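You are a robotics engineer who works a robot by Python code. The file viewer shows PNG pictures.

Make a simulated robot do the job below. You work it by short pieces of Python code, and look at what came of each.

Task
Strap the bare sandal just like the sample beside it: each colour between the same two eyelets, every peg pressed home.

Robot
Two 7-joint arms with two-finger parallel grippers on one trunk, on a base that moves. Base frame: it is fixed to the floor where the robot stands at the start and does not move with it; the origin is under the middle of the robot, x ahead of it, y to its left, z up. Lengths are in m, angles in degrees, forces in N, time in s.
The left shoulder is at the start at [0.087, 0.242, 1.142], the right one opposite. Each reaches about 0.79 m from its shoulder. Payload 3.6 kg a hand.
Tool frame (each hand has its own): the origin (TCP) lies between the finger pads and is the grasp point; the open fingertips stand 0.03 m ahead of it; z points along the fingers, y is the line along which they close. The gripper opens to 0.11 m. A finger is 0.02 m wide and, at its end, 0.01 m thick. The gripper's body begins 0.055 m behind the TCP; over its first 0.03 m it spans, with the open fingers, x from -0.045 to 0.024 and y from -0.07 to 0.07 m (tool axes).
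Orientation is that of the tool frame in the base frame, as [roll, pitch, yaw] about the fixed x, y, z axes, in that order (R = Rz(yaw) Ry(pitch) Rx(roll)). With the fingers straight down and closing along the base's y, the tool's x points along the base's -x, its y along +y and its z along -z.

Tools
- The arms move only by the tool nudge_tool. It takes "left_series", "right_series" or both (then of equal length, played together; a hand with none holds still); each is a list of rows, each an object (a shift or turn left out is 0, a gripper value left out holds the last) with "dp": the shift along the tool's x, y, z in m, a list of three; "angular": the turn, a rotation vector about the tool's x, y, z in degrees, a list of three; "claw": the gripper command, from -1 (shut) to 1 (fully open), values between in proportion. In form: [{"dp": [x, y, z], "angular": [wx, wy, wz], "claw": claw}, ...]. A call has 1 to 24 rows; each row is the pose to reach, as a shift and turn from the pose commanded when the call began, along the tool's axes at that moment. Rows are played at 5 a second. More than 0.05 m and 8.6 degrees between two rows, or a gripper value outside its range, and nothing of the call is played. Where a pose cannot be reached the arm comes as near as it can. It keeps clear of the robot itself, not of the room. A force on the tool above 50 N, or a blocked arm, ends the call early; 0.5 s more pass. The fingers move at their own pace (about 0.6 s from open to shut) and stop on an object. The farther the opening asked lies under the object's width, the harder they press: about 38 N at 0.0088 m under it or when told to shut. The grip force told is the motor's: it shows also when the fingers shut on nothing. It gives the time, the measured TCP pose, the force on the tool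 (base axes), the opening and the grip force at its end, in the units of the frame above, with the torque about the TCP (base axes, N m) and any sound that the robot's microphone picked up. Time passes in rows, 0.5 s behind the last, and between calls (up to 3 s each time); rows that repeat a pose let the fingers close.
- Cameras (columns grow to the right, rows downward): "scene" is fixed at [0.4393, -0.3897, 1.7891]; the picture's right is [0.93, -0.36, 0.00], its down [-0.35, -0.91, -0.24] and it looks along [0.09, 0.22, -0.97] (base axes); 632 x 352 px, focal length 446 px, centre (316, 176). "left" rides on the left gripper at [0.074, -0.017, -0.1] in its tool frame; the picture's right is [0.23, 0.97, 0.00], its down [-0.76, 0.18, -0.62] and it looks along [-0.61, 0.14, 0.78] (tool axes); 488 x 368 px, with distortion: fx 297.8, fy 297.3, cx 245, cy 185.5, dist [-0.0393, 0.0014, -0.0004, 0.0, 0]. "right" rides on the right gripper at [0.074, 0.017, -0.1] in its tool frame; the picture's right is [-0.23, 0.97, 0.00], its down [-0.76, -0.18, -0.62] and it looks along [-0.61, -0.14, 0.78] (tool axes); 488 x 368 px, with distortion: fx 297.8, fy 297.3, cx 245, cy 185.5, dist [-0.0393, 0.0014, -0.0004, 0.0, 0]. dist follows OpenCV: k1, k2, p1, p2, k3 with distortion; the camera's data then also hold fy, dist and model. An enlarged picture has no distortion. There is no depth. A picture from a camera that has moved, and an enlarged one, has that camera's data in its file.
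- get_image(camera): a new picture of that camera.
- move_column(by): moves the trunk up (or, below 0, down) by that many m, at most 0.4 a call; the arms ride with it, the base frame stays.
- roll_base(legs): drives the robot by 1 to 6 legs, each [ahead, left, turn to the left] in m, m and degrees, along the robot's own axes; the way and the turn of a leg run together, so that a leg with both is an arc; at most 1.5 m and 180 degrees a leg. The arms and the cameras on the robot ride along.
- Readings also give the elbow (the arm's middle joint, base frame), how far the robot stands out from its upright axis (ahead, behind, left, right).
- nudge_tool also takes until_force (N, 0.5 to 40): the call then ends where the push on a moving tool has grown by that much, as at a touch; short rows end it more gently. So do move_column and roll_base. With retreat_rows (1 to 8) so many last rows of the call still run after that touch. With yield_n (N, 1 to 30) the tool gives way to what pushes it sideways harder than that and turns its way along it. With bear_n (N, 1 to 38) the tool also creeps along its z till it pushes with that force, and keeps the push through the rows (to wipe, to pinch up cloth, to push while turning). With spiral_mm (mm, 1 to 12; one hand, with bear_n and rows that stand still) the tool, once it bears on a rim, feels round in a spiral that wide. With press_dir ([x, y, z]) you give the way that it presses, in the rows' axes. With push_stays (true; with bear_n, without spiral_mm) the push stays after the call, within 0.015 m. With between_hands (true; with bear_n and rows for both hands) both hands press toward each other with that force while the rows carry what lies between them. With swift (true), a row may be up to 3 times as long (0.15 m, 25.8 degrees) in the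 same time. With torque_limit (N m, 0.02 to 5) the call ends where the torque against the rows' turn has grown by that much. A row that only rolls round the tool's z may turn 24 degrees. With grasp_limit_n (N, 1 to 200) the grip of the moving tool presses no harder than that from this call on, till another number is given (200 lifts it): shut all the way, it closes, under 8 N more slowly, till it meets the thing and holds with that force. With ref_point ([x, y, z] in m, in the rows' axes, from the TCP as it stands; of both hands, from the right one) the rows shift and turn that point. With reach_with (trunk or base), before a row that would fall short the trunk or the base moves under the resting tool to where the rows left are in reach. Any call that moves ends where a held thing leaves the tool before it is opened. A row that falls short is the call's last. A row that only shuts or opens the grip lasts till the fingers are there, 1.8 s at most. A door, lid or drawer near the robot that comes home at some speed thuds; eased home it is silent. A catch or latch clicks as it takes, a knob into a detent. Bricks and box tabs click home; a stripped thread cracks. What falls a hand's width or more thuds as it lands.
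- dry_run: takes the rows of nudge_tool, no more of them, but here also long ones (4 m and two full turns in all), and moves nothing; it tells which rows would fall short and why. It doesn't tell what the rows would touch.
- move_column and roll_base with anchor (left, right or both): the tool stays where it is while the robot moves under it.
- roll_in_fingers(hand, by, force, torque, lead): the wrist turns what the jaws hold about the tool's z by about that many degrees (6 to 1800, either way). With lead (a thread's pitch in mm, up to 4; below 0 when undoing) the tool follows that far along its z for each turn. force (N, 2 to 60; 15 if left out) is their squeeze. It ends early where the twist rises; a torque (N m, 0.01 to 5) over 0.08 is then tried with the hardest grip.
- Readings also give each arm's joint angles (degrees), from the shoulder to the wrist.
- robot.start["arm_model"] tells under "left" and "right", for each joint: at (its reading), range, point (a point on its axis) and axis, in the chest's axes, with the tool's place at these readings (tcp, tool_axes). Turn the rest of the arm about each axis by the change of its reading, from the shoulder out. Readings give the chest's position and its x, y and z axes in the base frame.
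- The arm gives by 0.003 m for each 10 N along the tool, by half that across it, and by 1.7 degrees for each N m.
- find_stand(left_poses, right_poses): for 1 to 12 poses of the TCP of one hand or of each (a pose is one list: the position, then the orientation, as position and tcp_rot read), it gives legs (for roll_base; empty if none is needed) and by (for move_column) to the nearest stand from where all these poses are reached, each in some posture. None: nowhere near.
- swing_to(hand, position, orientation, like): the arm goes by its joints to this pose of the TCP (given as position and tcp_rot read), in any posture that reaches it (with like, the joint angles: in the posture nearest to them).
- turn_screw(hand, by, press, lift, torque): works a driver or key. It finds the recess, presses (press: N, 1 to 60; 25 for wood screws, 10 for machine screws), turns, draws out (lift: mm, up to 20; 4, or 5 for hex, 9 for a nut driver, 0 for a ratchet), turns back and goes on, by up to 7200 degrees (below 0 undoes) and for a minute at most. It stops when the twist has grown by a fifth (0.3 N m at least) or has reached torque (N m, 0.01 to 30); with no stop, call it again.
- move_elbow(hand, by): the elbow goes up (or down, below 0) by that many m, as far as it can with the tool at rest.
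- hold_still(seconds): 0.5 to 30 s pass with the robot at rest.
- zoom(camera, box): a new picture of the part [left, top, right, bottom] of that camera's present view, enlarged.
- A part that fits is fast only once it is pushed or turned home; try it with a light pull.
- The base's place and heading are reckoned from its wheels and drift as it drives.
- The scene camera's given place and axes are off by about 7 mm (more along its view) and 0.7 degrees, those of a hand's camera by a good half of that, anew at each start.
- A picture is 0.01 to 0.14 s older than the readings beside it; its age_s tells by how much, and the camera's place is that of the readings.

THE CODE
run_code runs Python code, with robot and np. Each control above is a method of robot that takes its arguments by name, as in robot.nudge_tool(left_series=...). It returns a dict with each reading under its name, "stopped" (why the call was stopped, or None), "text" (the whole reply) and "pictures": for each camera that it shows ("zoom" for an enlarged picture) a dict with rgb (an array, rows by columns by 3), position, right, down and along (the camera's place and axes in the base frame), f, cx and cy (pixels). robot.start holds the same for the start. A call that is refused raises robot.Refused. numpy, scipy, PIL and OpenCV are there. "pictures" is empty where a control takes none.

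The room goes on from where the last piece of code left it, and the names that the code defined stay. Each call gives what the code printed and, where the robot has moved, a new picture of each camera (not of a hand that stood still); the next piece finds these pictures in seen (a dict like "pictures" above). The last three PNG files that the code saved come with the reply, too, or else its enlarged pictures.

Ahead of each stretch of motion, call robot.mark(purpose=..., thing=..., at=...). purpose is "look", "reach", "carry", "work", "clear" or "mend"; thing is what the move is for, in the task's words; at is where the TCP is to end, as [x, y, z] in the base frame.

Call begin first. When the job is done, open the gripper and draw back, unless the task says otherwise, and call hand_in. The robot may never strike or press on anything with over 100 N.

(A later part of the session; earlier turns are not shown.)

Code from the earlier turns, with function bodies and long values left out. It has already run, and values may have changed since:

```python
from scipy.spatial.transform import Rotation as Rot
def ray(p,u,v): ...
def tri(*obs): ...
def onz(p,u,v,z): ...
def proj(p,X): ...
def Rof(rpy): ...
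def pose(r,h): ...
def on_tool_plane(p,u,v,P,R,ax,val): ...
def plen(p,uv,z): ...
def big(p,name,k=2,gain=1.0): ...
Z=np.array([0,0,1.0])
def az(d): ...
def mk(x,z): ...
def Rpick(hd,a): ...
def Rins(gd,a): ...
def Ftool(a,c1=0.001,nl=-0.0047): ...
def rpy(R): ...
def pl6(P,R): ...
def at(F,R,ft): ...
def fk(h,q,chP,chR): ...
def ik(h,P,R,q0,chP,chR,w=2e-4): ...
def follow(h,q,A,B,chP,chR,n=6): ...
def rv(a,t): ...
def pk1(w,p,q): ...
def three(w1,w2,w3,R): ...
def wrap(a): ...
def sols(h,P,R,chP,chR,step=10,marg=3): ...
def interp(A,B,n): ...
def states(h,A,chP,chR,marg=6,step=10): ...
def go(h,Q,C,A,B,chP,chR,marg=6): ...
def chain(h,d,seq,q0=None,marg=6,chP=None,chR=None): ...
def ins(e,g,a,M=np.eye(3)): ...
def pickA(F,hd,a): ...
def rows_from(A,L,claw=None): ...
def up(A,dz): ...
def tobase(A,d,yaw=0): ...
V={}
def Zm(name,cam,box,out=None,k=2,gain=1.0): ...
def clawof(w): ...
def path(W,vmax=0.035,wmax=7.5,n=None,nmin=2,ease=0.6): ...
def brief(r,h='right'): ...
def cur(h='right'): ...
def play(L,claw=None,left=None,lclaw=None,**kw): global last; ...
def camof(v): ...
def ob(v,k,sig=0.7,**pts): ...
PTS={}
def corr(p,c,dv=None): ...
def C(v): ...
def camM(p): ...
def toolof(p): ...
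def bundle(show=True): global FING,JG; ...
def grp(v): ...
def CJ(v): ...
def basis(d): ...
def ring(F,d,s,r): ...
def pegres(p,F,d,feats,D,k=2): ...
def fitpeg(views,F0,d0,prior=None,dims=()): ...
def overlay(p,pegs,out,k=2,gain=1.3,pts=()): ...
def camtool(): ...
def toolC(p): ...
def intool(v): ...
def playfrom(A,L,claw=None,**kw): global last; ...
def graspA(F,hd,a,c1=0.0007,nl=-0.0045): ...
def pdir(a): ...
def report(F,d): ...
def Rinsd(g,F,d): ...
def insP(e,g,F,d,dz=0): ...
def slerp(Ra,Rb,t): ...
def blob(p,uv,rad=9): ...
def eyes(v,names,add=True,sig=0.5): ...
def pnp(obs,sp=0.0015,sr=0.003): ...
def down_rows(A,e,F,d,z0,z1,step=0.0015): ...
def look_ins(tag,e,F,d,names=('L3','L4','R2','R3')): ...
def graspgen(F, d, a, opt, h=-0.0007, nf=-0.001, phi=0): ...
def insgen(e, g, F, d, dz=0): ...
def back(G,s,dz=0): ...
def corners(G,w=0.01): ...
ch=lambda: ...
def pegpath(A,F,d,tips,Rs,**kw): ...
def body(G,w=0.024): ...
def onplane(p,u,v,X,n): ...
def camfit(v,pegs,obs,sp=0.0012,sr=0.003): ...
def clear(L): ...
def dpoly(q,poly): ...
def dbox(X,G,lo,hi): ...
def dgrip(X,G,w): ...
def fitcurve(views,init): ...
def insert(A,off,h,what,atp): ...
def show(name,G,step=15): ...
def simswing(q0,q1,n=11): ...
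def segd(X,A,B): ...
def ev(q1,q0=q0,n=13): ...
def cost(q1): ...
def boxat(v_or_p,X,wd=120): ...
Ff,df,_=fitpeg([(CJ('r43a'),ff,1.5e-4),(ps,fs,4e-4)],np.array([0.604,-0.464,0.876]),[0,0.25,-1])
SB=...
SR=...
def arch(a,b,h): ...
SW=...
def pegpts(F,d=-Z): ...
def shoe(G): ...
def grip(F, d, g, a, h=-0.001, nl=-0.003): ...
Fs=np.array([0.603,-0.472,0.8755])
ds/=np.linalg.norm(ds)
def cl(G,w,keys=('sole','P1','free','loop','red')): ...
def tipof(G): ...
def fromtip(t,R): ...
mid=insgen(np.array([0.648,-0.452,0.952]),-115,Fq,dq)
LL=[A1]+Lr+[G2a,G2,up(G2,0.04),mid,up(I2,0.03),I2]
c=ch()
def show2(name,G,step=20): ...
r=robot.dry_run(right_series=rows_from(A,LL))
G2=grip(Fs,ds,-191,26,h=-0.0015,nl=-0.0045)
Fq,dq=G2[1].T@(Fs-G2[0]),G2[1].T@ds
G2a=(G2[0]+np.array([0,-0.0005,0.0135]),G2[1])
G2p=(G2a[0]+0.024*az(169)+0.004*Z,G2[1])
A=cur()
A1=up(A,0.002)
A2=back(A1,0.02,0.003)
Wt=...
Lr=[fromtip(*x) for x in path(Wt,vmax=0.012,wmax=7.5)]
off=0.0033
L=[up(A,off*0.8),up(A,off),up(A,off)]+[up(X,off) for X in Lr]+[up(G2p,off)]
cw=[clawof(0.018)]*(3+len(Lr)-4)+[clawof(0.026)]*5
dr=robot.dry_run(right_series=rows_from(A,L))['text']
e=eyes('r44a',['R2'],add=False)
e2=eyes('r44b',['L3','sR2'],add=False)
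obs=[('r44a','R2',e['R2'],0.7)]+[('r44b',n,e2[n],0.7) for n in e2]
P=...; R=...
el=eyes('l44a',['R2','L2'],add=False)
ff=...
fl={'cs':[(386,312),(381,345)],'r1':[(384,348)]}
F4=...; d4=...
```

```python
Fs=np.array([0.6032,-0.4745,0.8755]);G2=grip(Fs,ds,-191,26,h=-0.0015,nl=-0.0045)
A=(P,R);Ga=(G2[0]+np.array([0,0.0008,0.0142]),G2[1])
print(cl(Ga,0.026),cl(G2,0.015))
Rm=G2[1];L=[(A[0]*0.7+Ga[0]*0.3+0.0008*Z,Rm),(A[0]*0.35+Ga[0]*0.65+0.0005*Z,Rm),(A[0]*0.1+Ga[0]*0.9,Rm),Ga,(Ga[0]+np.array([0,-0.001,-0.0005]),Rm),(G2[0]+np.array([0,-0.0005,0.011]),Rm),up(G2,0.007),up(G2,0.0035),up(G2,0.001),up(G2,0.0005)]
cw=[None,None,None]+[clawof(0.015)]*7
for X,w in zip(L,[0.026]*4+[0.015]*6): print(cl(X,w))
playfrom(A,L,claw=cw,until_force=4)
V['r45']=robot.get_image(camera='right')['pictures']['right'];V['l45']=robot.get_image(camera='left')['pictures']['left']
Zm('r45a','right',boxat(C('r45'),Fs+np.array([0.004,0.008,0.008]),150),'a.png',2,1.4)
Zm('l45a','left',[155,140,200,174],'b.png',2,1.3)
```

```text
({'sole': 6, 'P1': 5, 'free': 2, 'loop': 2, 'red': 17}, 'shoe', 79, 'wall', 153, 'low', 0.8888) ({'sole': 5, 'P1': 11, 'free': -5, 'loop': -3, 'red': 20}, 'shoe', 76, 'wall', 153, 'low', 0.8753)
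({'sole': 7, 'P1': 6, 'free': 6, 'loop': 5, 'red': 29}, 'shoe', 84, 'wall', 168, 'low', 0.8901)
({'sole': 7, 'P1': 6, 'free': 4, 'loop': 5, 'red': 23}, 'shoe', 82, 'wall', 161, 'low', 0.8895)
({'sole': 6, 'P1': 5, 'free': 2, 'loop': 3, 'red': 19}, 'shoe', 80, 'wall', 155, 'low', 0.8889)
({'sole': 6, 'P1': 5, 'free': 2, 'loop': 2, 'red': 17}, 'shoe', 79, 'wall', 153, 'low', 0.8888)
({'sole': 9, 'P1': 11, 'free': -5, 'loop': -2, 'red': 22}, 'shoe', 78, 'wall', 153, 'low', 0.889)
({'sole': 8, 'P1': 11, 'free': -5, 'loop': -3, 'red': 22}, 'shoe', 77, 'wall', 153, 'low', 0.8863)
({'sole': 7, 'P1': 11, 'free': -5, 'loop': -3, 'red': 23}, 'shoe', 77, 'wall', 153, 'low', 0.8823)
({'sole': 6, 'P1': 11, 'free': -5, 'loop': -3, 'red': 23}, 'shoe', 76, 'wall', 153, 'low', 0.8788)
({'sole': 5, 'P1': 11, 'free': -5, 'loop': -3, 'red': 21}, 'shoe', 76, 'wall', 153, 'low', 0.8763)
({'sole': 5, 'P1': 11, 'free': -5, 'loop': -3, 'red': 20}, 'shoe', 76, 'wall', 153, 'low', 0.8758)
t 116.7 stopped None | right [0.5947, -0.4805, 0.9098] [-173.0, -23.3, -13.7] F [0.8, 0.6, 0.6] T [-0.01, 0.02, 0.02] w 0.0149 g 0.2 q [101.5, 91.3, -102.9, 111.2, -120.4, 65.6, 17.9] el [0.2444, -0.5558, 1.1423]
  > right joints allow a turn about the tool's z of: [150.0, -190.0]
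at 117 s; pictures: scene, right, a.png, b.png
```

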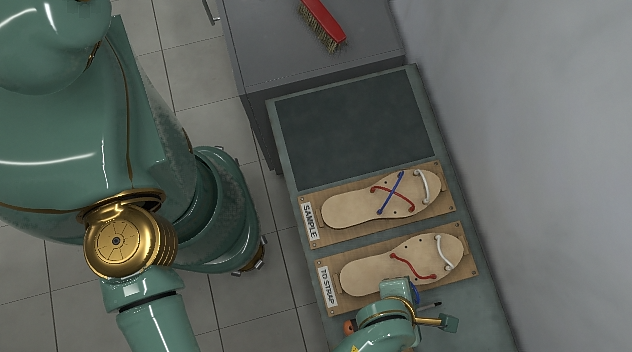

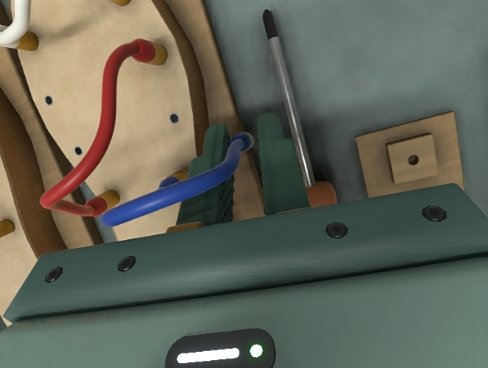

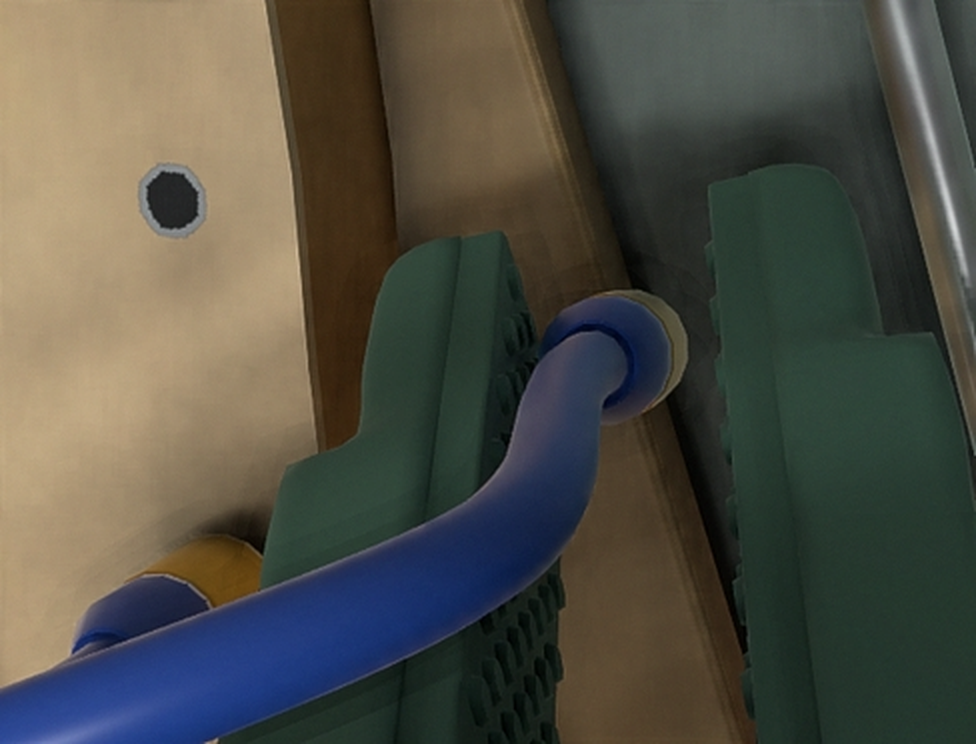

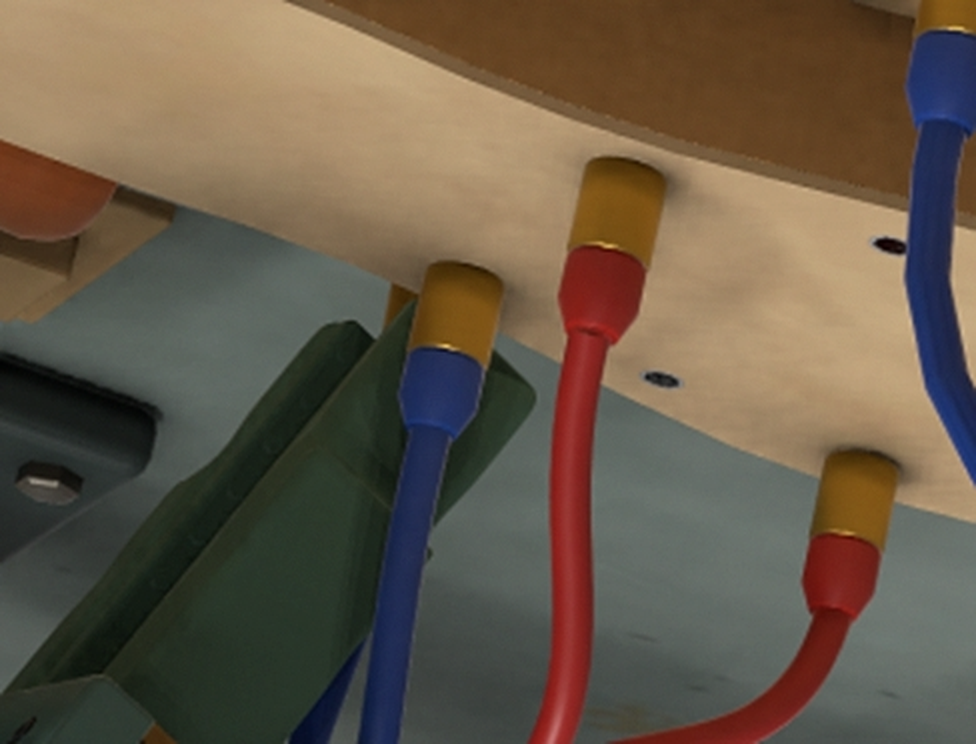

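```python
e=eyes('r45a',['R2'],add=False)
Zm('r45b','right',[20,80,140,170],None);e2=eyes('r45b',['L3','L2'],add=False)
obs=[('r45a','R2',e['R2'],0.7)]+[('r45b',n,e2[n],0.7) for n in e2]
P,R=camfit('r45a',[('r45a',PTS['R1'],-Z,{'r0':[(215,535),(240,539),(260,554)],'r1':[(132,579),(160,573),(188,582),(210,603)]})],obs);print(P,cur()[0])
el=eyes('l45a',['R2'],add=False);pnp([('l45a',n,el[n],1.0) for n in el])
Zm('r45c','right',[215,118,275,163],'c.png',2,1.8)
Zm('l45b','left',[166,147,182,159],'b.png',2,1.8)
```

```text
R2 [ 86.2 100.2] off mm [ 1.2 -0.7] size mm [4.4 5.1]
L3 [120.7  89.6] off mm [ 1.9 -0.8] size mm [5.2 5.9]
L2 [242.5 290.6] off mm [ 1.7 -1. ] size mm [4.8 5.3]
jit [-1.   0.8 -0.9] [-0.1  -0.03  0.07] res [-0.3 -1.3 -1.   0.4  0.3  0.2  0.1  0.5 -1.  -0.  -0.2  0.3  0.3]
[ 0.5952 -0.4785  0.9091] [ 0.5947 -0.4805  0.9098]
R2 [330.8 189.9] off mm [ 0.3 -0.1] size mm [4.6 2.2]
jit [-0.1  0.  -0. ] [-0.01 -0.01 -0.  ] res [-0.  0.]
at 117 s; pictures: c.png, b.png
```

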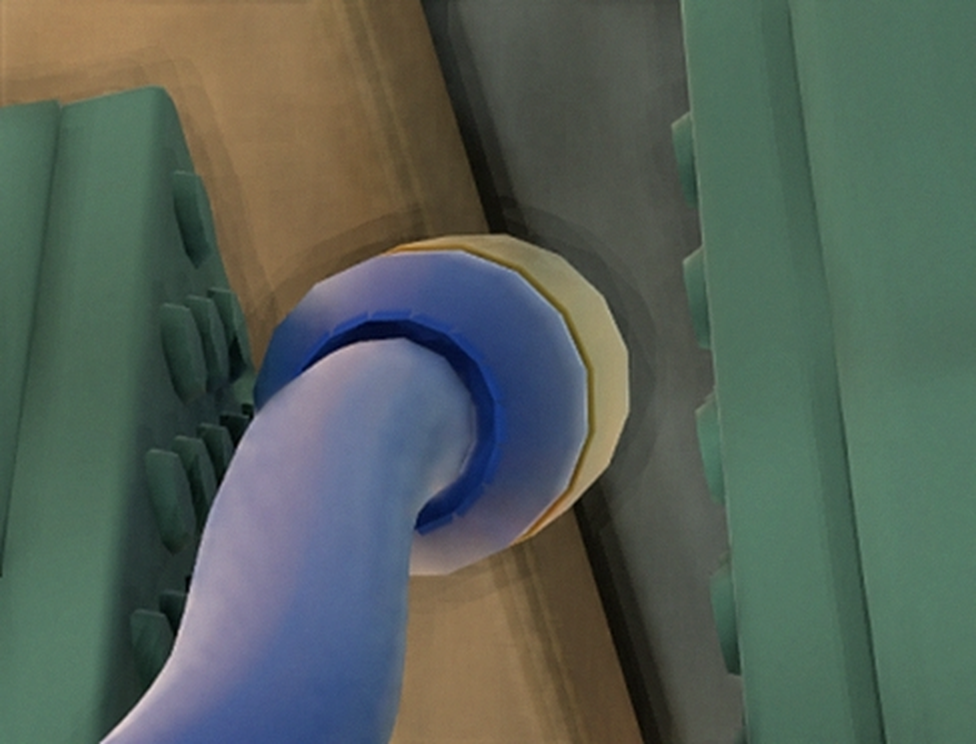

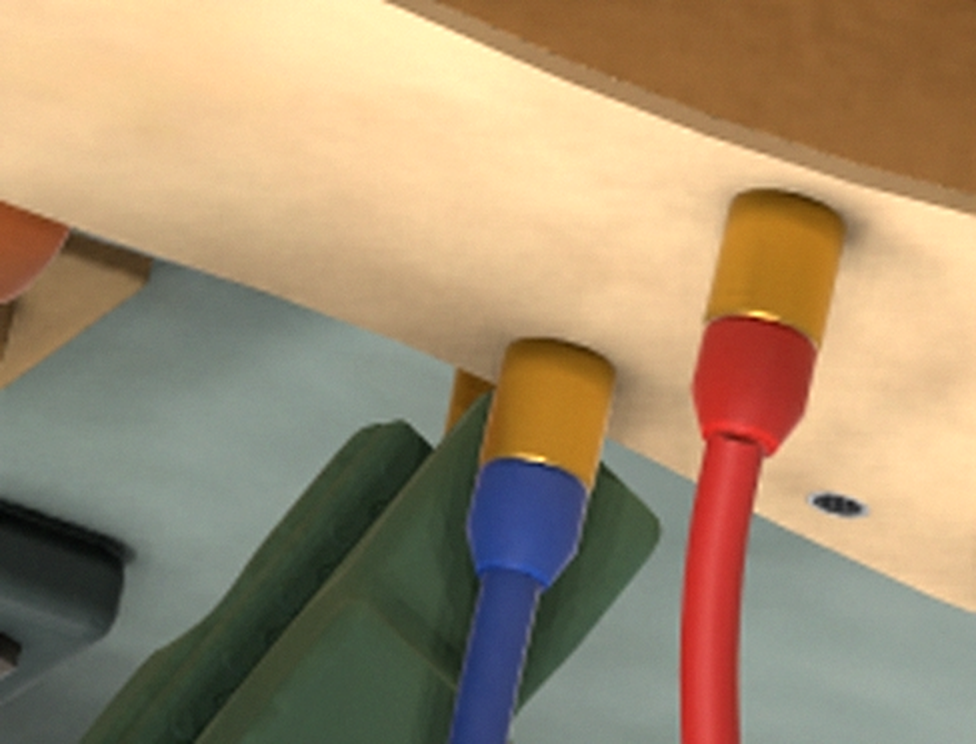

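```python
ff={'r0':[(498,234),(556,251),(602,291),(628,348),(629,414),(608,472)],'r1':[(460,247),(521,271),(567,314),(591,372),(593,435),(571,491),(533,536)],'r2':[(313,287),(275,330),(255,395),(440,575)],'r3':[(330,335),(370,316),(410,314),(455,332),(487,366),(501,410),(495,460),(475,497),(450,520)]}
fl={'cs':[(456,372),(445,432)]}
F5,d5,_=fitpeg([(CJ('r45c'),ff,1e-4),(CJ('l45b'),fl,3e-4)],Fs,ds)
Ft,dt=R.T@(F5-P),R.T@d5;print(Ft,dt);report(Ft,dt)
F6,d6,_=fitpeg([(CJ('r45c'),ff,1e-4),(CJ('l45b'),fl,3e-4)],Fs,ds,prior=lambda F,d:[(F[2]-0.8735)/0.001])
Ft,dt=R.T@(F6-P),R.T@d6;print(Ft,dt);report(Ft,dt)
overlay(CJ('r45c'),[(F6,d6)],'a.png',gain=1.8);overlay(CJ('l45b'),[(F6,d6)],'b.png',gain=1.8,pts=list(corners((P,R),0.015)))
```

```text
F [ 0.6043 -0.475   0.876 ] d [-0.0631  0.1068 -0.9923] az 120.6 el -82.9 sd mm [0.1  0.23 1.11] deg [0.2 0.3] rms [0.06, 0.1] {}
[-0.0055 -0.0014  0.034 ] [-0.467   0.0197  0.884 ]
a 27.8  side tilt 1.1 | +x corner h -10.6 n -11.6 | -x corner h -1.6 n 5.6
F [ 0.6043 -0.4748  0.875 ] d [-0.0636  0.1049 -0.9924] az 121.2 el -83.0 sd mm [0.09 0.2  0.98] deg [0.2 0.3] rms [0.07, 0.08] {}
[-0.006  -0.0015  0.0349] [-0.4671  0.0217  0.8839]
a 27.9  side tilt 1.2 | +x corner h -11.6 n -11.6 | -x corner h -2.6 n 5.6
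at 117 s; pictures: a.png, b.png
```

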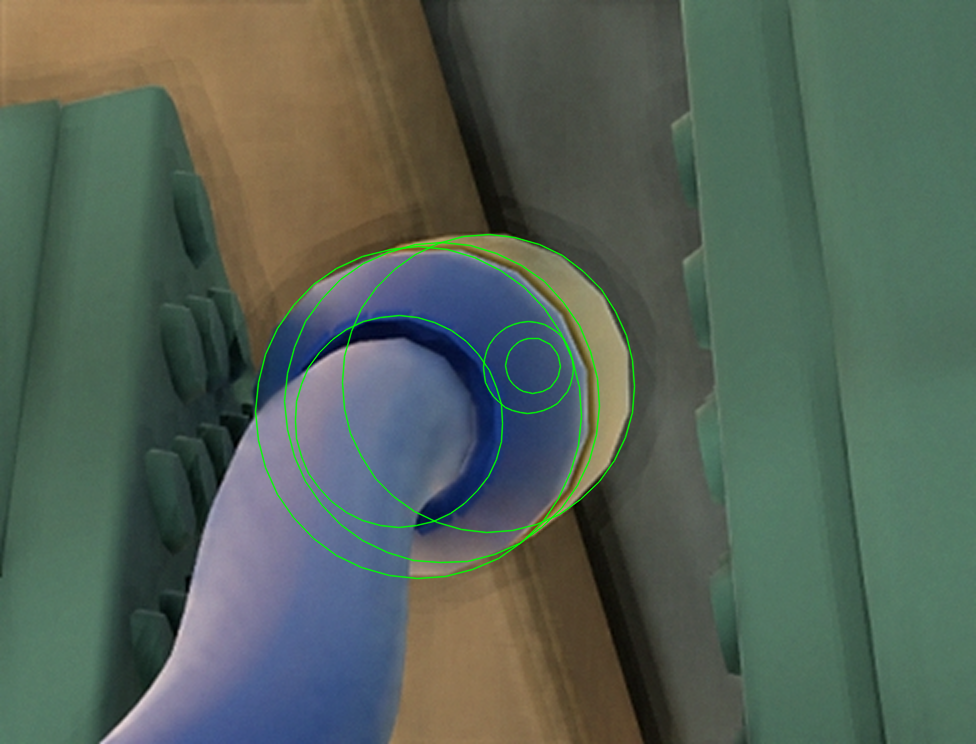

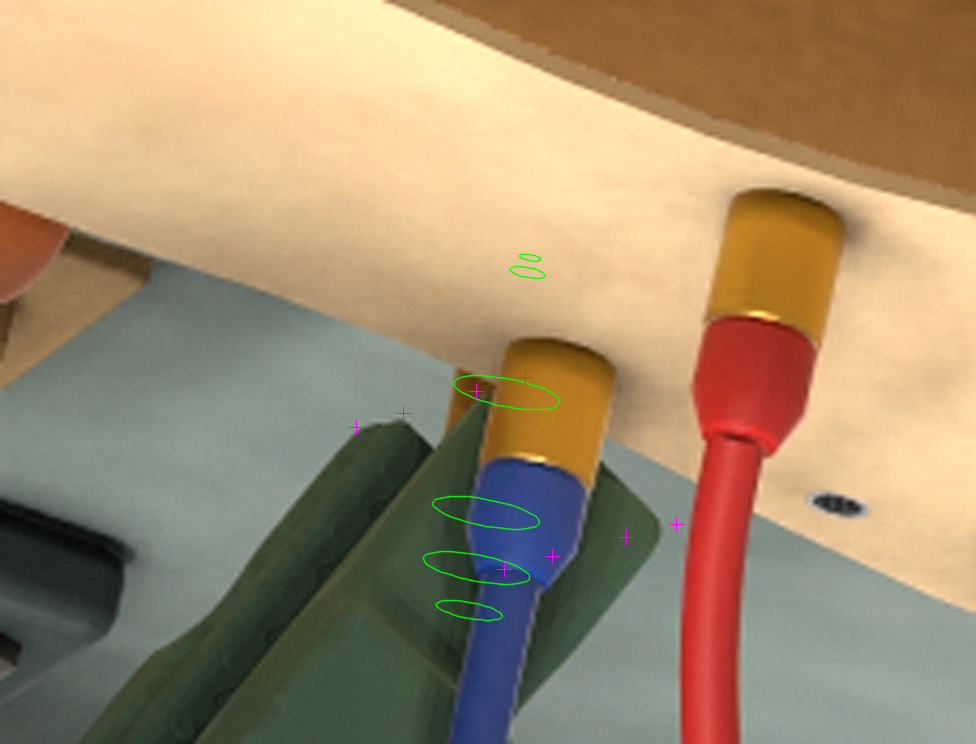

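```python
A=cur();mv=0.0012*az(-11)-0.0015*Z
L=[(A[0]+mv,A[1])]*4
playfrom(A,L,claw=[None,None,-1,-1])
V['r46']=robot.get_image(camera='right')['pictures']['right'];V['l46']=robot.get_image(camera='left')['pictures']['left']
Zm('r46c','right',[215,118,275,163],'c.png',2,1.8)
Zm('l46b','left',[160,143,192,167],'b.png',2,1.6)
```

```text
t 117.8 stopped None | right [0.5947, -0.4795, 0.9099] [-173.0, -23.2, -13.7] F [-0.5, 0.0, -0.4] T [-0.04, 0.01, 0.0] w 0.0092 g 37.8 q [101.3, 91.2, -103.0, 111.1, -120.4, 65.3, 18.2] el [0.244, -0.5542, 1.1418]
  > right joints allow a turn about the tool's z of: [150.0, -190.0]
at 118 s; pictures: scene, right, c.png, b.png
```

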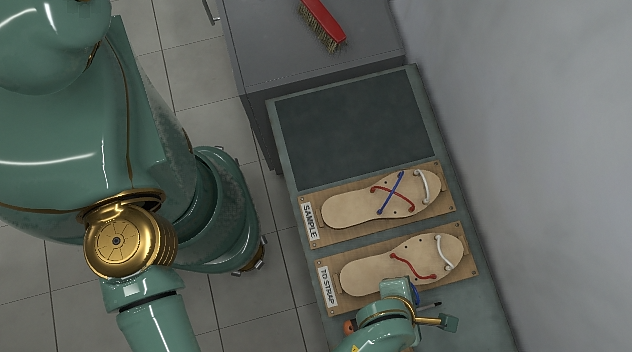

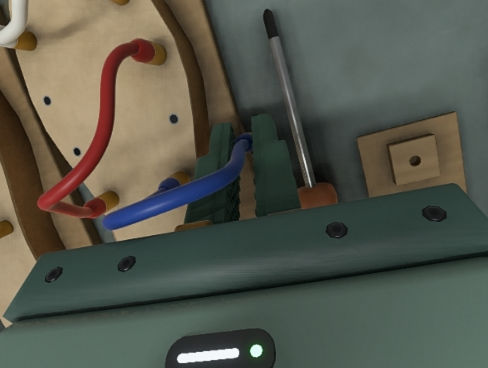

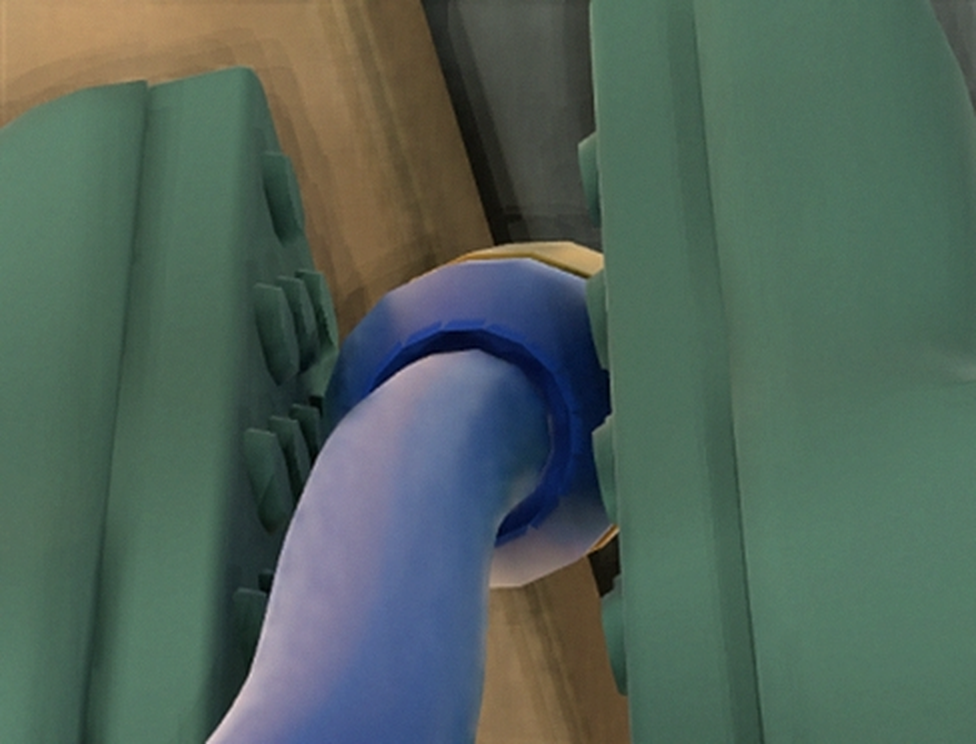

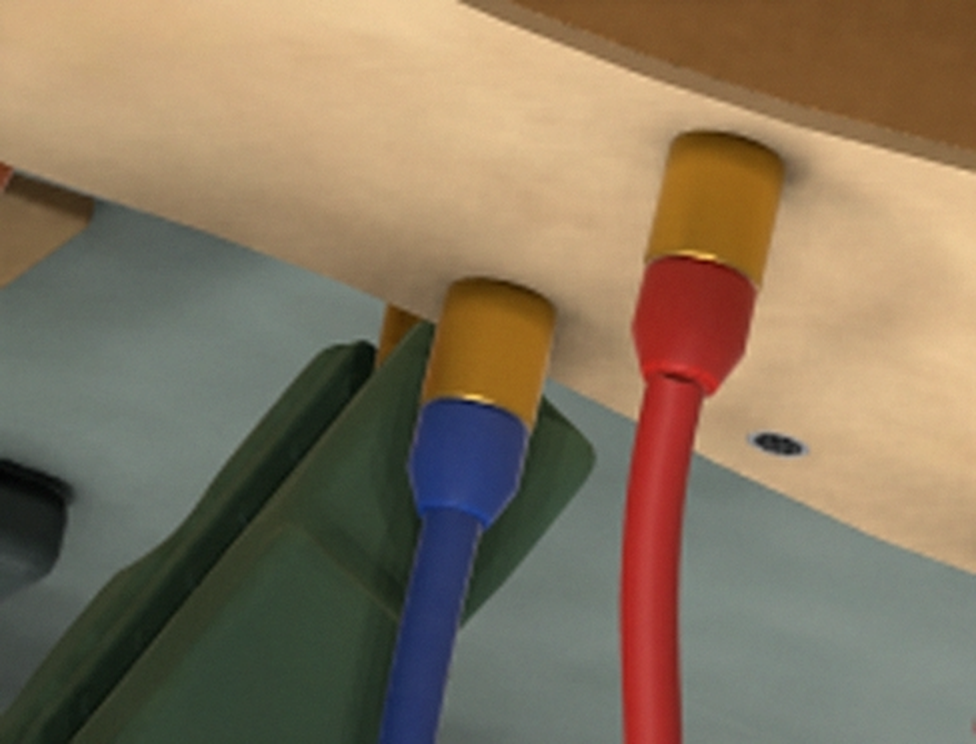

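```python
e=eyes('r46',['R2'],add=False)
ff={'r0':[(530,241),(572,241),(600,252)],'r1':[(470,256),(530,257),(585,273)],'r2':[(386,293),(348,338),(325,398),(520,586)],'r3':[(403,343),(443,323),(487,320),(530,340),(560,375),(573,420),(568,470),(547,508),(522,532)]}
Fh,dh,_=fitpeg([(intool('r46c'),ff,1e-4)],np.array([-0.006,0,0.0355]),np.array([-0.467,0,0.884]),prior=lambda F,d:[F[1]/0.0002,d[1]/0.015,(F[2]-0.0358)/0.001]);report(Fh,dh)
A=(np.array([0.5955,-0.4782,0.9085]),cur()[1])
Rg=lambda g: insgen(PTS['L3'],g,Fh,dh)[1]
t0=A[0]+A[1]@(Fh+dh*0.0136);print(t0)
I2=insgen(PTS['L3'],-56,Fh,dh);print(cl(I2,0.009,('red','white','own','samp')))
tips=[t0+[0.002,0,0.036],np.array([0.628,-0.474,0.928]),np.array([0.651,-0.453,0.941]),np.array([0.656,-0.425,0.931]),np.array([0.662,-0.397,0.912]),PTS['L3']+0.010*Z]
Rs=[slerp(A[1],Rg(-170),0.45),Rg(-155),Rg(-124),Rg(-94),Rg(-68),Rg(-56)]
L=pegpath(A,Fh,dh,tips,Rs,vmax=0.016,wmax=7.8,n=22,ease=0.35);print(len(L))
ALL=np.vstack([SR,SW])
for X in L:
    F=X[0]+X[1]@Fh;d=X[1]@dh;pin=np.array([F+d*s for s in np.arange(0,0.0137,0.002)])
    dp=np.linalg.norm(pin[:,None]-ALL[None],axis=2).min()-0.0047
    end=F-d*0.0217
    print((F+d*0.0136).round(3),'pin',round(dp*1e3),cl(X,0.009,('red','white','own'))[:5],'chord',np.linalg.norm(end-PTS['R1']-0.0217*Z).round(3))
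print(robot.dry_run(right_series=rows_from(A,L))['text'][:900])
print(robot.dry_run(right_series=rows_from(A,L[1::2]+[L[-1],up(I2,-0.006),back(I2,0.08)]))['text'][:900])
```

```text
R2 [173.9 119.1] off mm [1.  0.8] size mm [4.4 4.4]
F [-0.0067  0.0002  0.0351] d [-0.46    0.0047  0.8879] az 179.4 el 62.6 sd mm [0.5  0.19 0.96] deg [0.5 0.3] rms [0.1] {}
a 27.4  side tilt 0.3 | +x corner h -12.0 n -12.2 | -x corner h -3.1 n 5.0
[ 0.6032 -0.4744  0.8604]
({'red': 25, 'white': 3, 'own': 3, 'samp': 42}, 'shoe', 105, 'wall', 19, 'low', 0.8899)
22
[ 0.603 -0.474  0.871] pin 61 ({'red': 25, 'white': 73, 'own': 38}, 'shoe', 76, 'wall', 154) chord 0.042
[ 0.604 -0.474  0.882] pin 56 ({'red': 23, 'white': 72, 'own': 38}, 'shoe', 79, 'wall', 155) chord 0.043
[ 0.605 -0.474  0.893] pin 48 ({'red': 19, 'white': 71, 'own': 39}, 'shoe', 81, 'wall', 155) chord 0.045
[ 0.607 -0.474  0.902] pin 41 ({'red': 16, 'white': 70, 'own': 41}, 'shoe', 83, 'wall', 154) chord 0.05
[ 0.611 -0.474  0.911] pin 34 ({'red': 12, 'white': 66, 'own': 43}, 'shoe', 83, 'wall', 150) chord 0.056
[ 0.619 -0.474  0.92 ] pin 27 ({'red': 8, 'white': 62, 'own': 45}, 'shoe', 82, 'wall', 141) chord 0.063
[ 0.626 -0.474  0.926] pin 24 ({'red': 10, 'white': 58, 'own': 47}, 'shoe', 80, 'wall', 132) chord 0.07
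[ 0.632 -0.473  0.931] pin 21 ({'red': 11, 'white': 54, 'own': 49}, 'shoe', 78, 'wall', 125) chord 0.076
[ 0.639 -0.469  0.935] pin 15 ({'red': 12, 'white': 48, 'own': 49}, 'shoe', 78, 'wall', 117) chord 0.08
[ 0.645 -0.463  0.939] pin 10 ({'red': 12, 'white': 41, 'own': 48}, 'shoe', 80, 'wall', 110) chord 0.084
[ 0.65  -0.456  0.941] pin 8 ({'red': 12, 'white': 35, 'own': 46}, 'shoe', 81, 'wall', 105) chord 0.086
[ 0.652 -0.45   0.941] pin 7 ({'red': 11, 'white': 32, 'own': 45}, 'shoe', 81, 'wall', 104) chord 0.087
[ 0.653 -0.443  0.939] pin 9 ({'red': 11, 'white': 28, 'own': 42}, 'shoe', 82, 'wall', 104) chord 0.085
[ 0.654 -0.436  0.936] pin 13 ({'red': 11, 'white': 24, 'own': 41}, 'shoe', 83, 'wall', 103) chord 0.083
[ 0.655 -0.429  0.933] pin 19 ({'red': 14, 'white': 20, 'own': 40}, 'shoe', 84, 'wall', 92) chord 0.082
[ 0.657 -0.421  0.929] pin 25 ({'red': 16, 'white': 16, 'own': 42}, 'shoe', 87, 'wall', 80) chord 0.081
[ 0.658 -0.414  0.925] pin 24 ({'red': 17, 'white': 14, 'own': 44}, 'shoe', 90, 'wall', 68) chord 0.081
[ 0.659 -0.408  0.92 ] pin 23 ({'red': 21, 'white': 14, 'own': 39}, 'shoe', 95, 'wall', 57) chord 0.081
[ 0.661 -0.401  0.915] pin 24 ({'red': 23, 'white': 13, 'own': 31}, 'shoe', 100, 'wall', 47) chord 0.082
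[ 0.663 -0.394  0.91 ] pin 24 ({'red': 27, 'white': 14, 'own': 23}, 'shoe', 106, 'wall', 37) chord 0.084
[ 0.666 -0.387  0.903] pin 24 ({'red': 32, 'white': 14, 'own': 17}, 'shoe', 112, 'wall', 27) chord 0.088
[ 0.67  -0.381  0.897] pin 25 ({'red': 37, 'white': 14, 'own': 15}, 'shoe', 117, 'wall', 19) chord 0.092
every row is in reach
every row is in reach
at 118 s; pictures: scene
```

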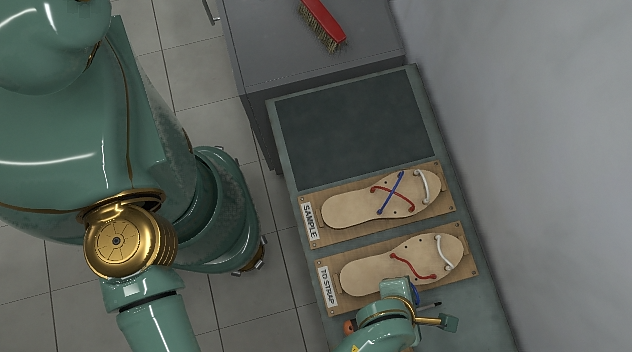

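```python
tips[2]=tips[2]+0.002*Z;tips[3]=tips[3]+0.001*Z
L=pegpath(A,Fh,dh,tips,Rs,vmax=0.016,wmax=7.8,n=23,ease=0.5);L=L+[L[-1]] if len(L)<24 else L;print(len(L))
dr=robot.dry_run(right_series=rows_from(A,L))['text'];print(dr[:600])
if dr.startswith('every row'):
    robot.mark(purpose='carry',thing='blue strap, second peg over the red strap to the third left eyelet',at=[float(x) for x in I2[0]])
    playfrom(A,L);print(L[-1][0])
    V['r47']=robot.get_image(camera='right')['pictures']['right'];V['l47']=robot.get_image(camera='left')['pictures']['left']
    big(V['r47'],'c.png',2,1.1)
    Zm('l47a','left',[165,140,235,192],'b.png',2,1.3)
    Zm('l47b','left',boxat(C('l47'),PTS['L3']+0.012*Z,32),'a.png',2,1.5)
```

```text
24
every row is in reach
t 123.0 stopped None | right [0.6749, -0.3898, 0.9451] [-179.7, -27.3, 123.5] F [0.0, -0.2, -0.3] T [0.02, -0.01, 0.02] w 0.0092 g 37.8 q [104.8, 51.4, -105.7, 59.5, -95.2, 114.7, -155.5] el [0.4362, -0.4684, 1.1555]
  > right joints allow a turn about the tool's z of: [330.0, -10.0]
[ 0.6752 -0.3898  0.9448]
at 123 s; pictures: scene, right, c.png, b.png, a.png
```

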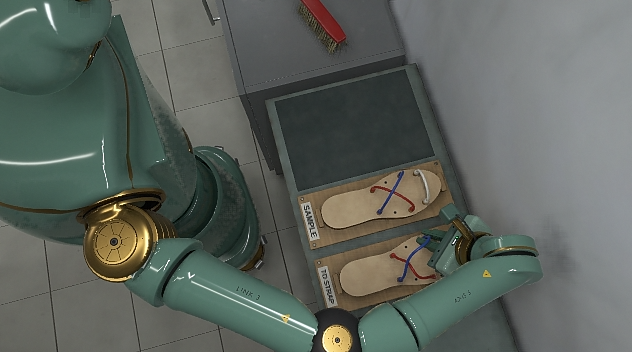

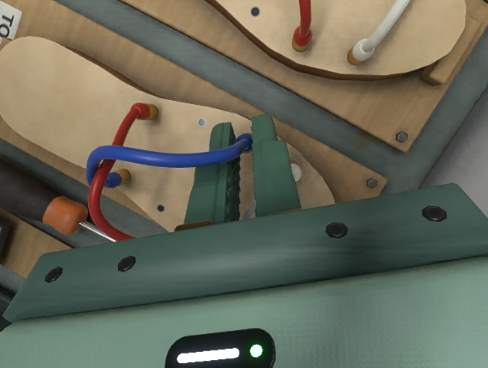

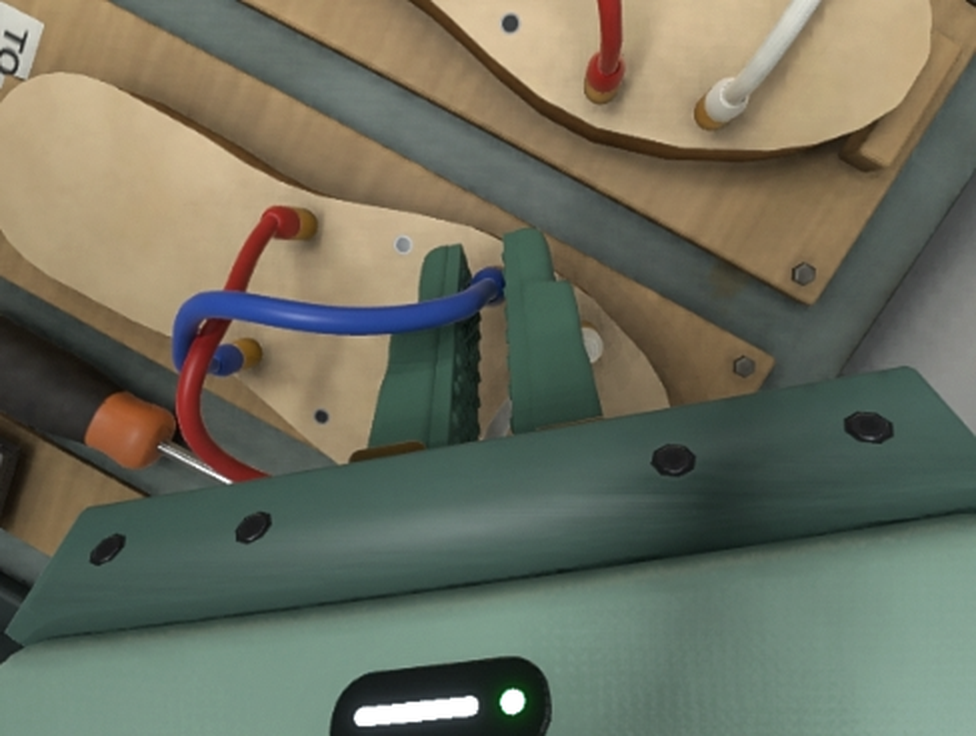

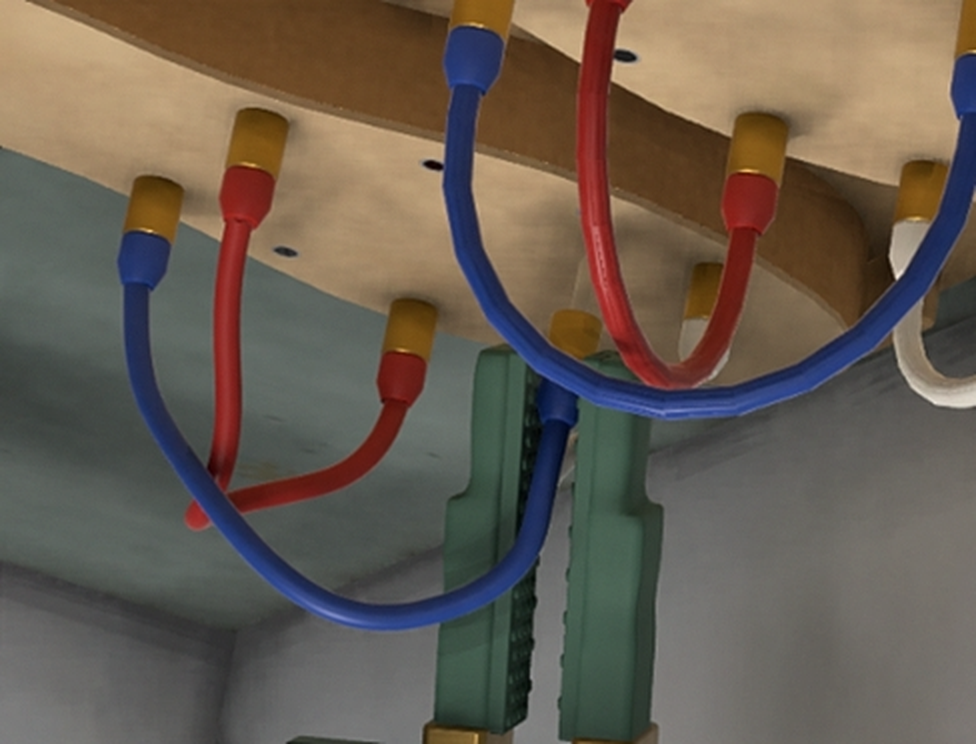

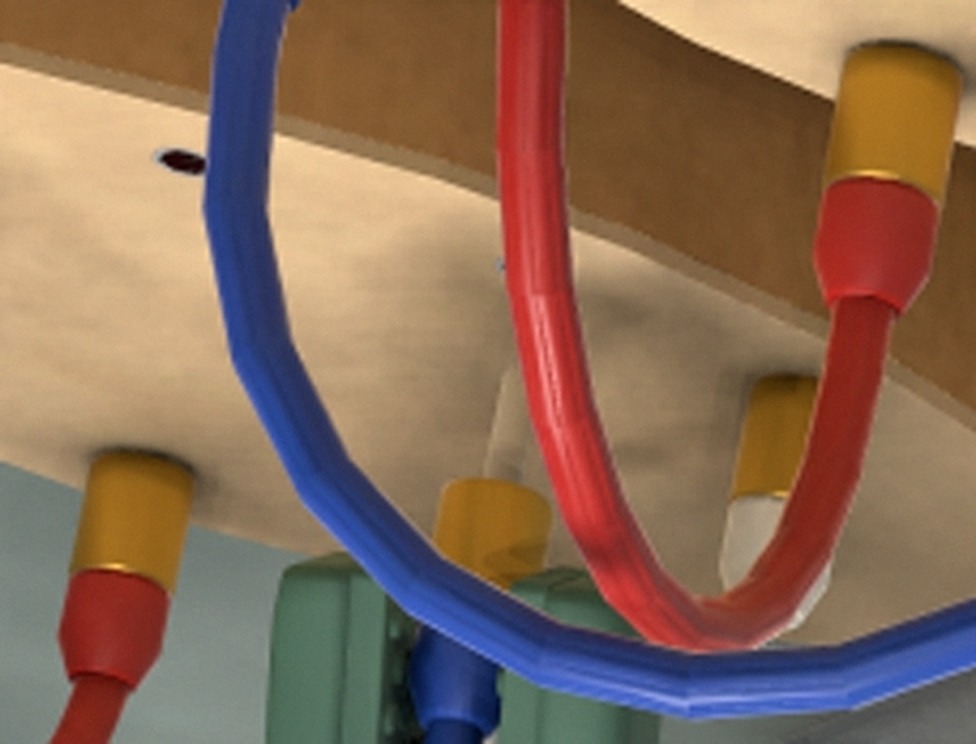

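```python
Zm('r47c','right',[215,118,275,163],'c.png',2,1.8)
Zm('r47a','right',[110,100,260,215],'a.png',2,1.1)
Zm('r47b','right',[220,0,300,60],'b.png',2,1.1)
e=eyes('r47a',['R2','L2'],add=False);e2=eyes('r47b',['sR2'],add=False)
for n in('L2','R2'): print(n,proj(C('r47a'),PTS[n])*2)
```

```text
L2 [298.3  74.5] off mm [0.4 0.7] size mm [4.7 4.9]
sR2 [214.1  74.5] off mm [0.6 0.9] size mm [5.8 6.4]
L2 [592.8738 142.3253]
R2 [330.667  696.2744]
at 123 s; pictures: c.png, a.png, b.png
```

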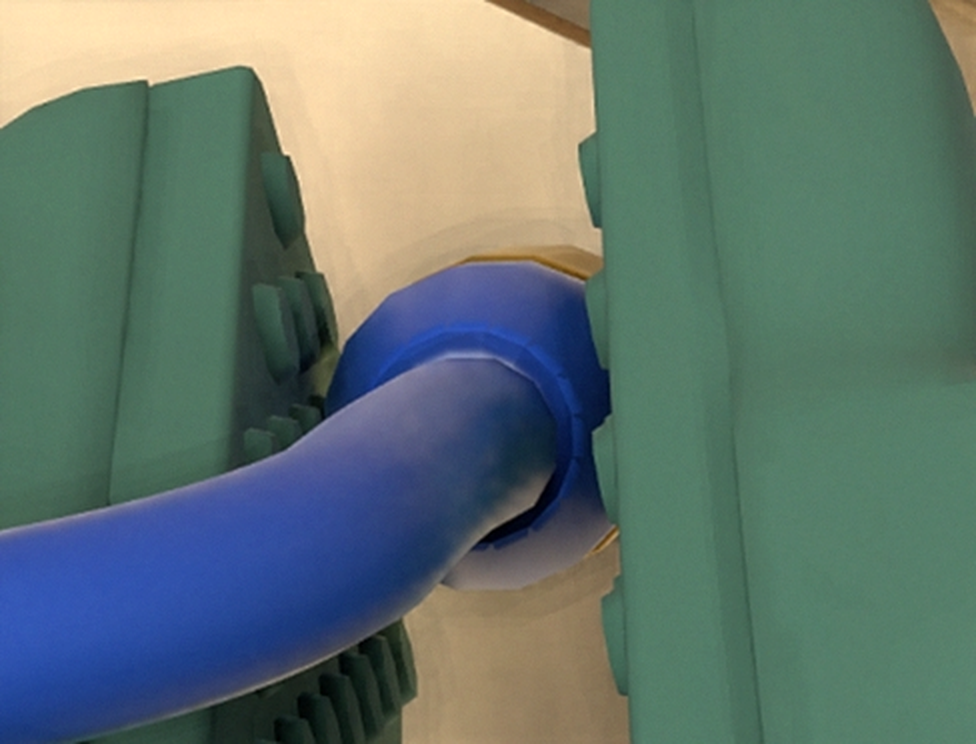

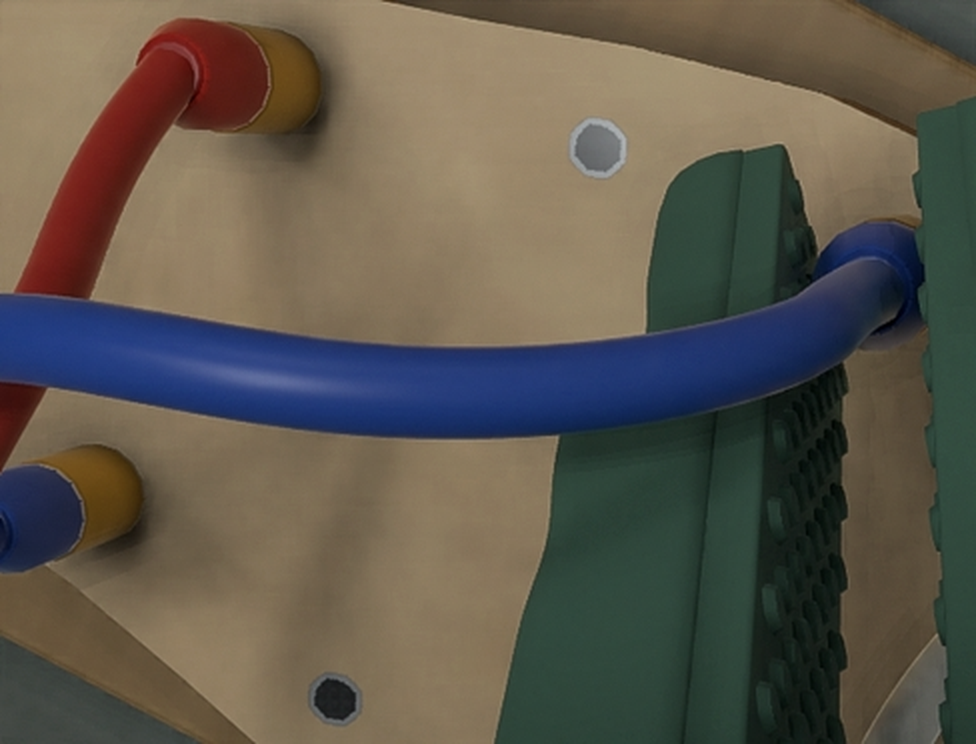

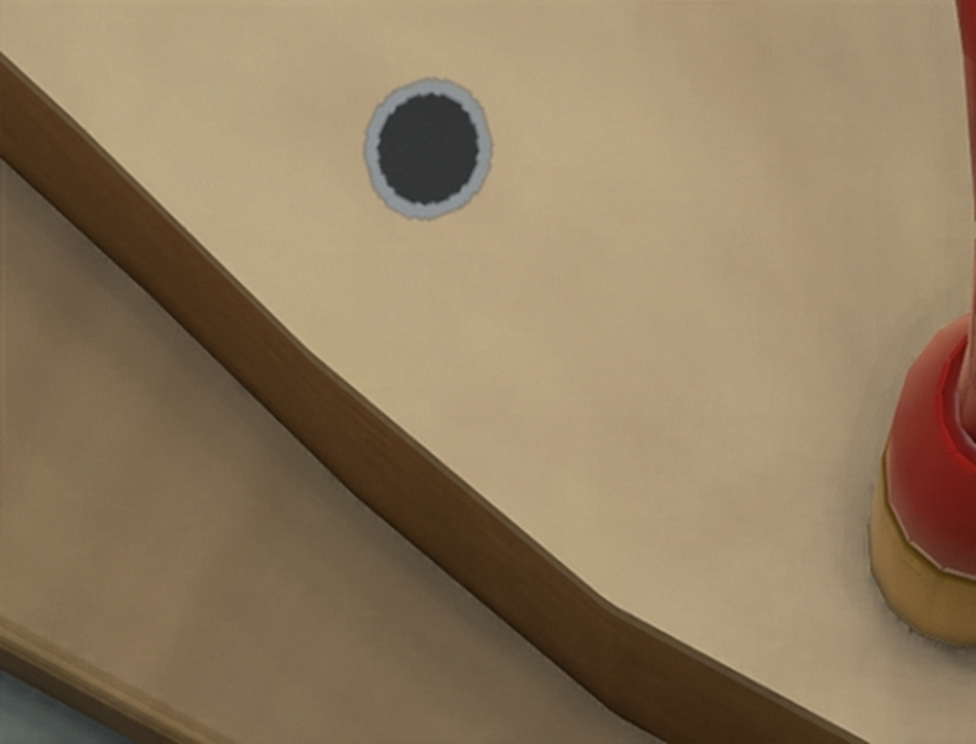

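```python
obs=[('r47a','L2',(597.5/2,147.5/2),0.5),('r47a','R2',(335/2,699/2),0.5),('r47b','sR2',(428/2,149/2),1.2)]
P,R=pnp(obs)
pnp([('l47b','L2',(184/2,161/2),1.2),('l47a','R2',(285/2,252/2),0.7)])
ff={'r0':[(530,245),(572,245),(600,257)],'r1':[(470,259),(530,260),(585,277)],'r2':[(389,296),(349,341),(327,400),(521,589),(460,589)],'r3':[(405,347),(445,327),(490,324),(533,344),(563,379),(576,423),(571,472),(550,510),(525,534),(492,548)]}
fl={'cs':[(441,497),(435,535),(549,520),(543,562)],'r0':[(455,481),(485,477),(520,484),(543,497)],'ps':[(500,385),(486,468),(521,475)],'r2':[(411,678)],'r3':[(425,724),(490,735)]}
Fw,dw,_=fitpeg([(CJ('r47c'),ff,1e-4),(CJ('l47b'),fl,2e-4)],P+R@Fh,R@dh,prior=lambda F,d:[(R.T@(F-P))[1]/0.0003,(R.T@d)[1]/0.02])
Fh2,dh2=R.T@(Fw-P),R.T@dw;print(Fh2,dh2);report(Fh2,dh2)
tipoff=Fw+dw*0.0136-PTS['L3'];print('tip off mm',tipoff*1e3,'face off',(Fw-PTS['L3'])*1e3)
overlay(CJ('r47c'),[(Fw,dw)],'a.png',gain=1.6,pts=[PTS['L3']]);overlay(CJ('l47b'),[(Fw,dw)],'b.png',gain=1.6,pts=[PTS['L3'],PTS['L3']+[-0.0027,0,0]])
```

```text
jit [-0.3 -0.4 -0.6] [ 0.02  0.   -0.09] res [ 0.2 -0.  -0.   0.1 -0.2 -0.1]
jit [ 0.  0. -0.] [-0.   -0.01  0.  ] res [ 0.   0.  -0.1 -0. ]
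F [ 0.6708 -0.3813  0.9093] d [ 0.0062 -0.0016 -1.    ] az -14.7 el -89.6 sd mm [0.08 0.06 0.11] deg [0.3 0.2] rms [0.12, 0.12] {}
[-0.0072  0.0002  0.0356] [-0.4605  0.0081  0.8876]
a 27.4  side tilt 0.5 | +x corner h -12.7 n -12.4 | -x corner h -3.8 n 4.8
tip off mm [ 1.2677 -0.1015  8.6888] face off [ 1.183  -0.0793 22.2885]
at 123 s; pictures: a.png, b.png
```

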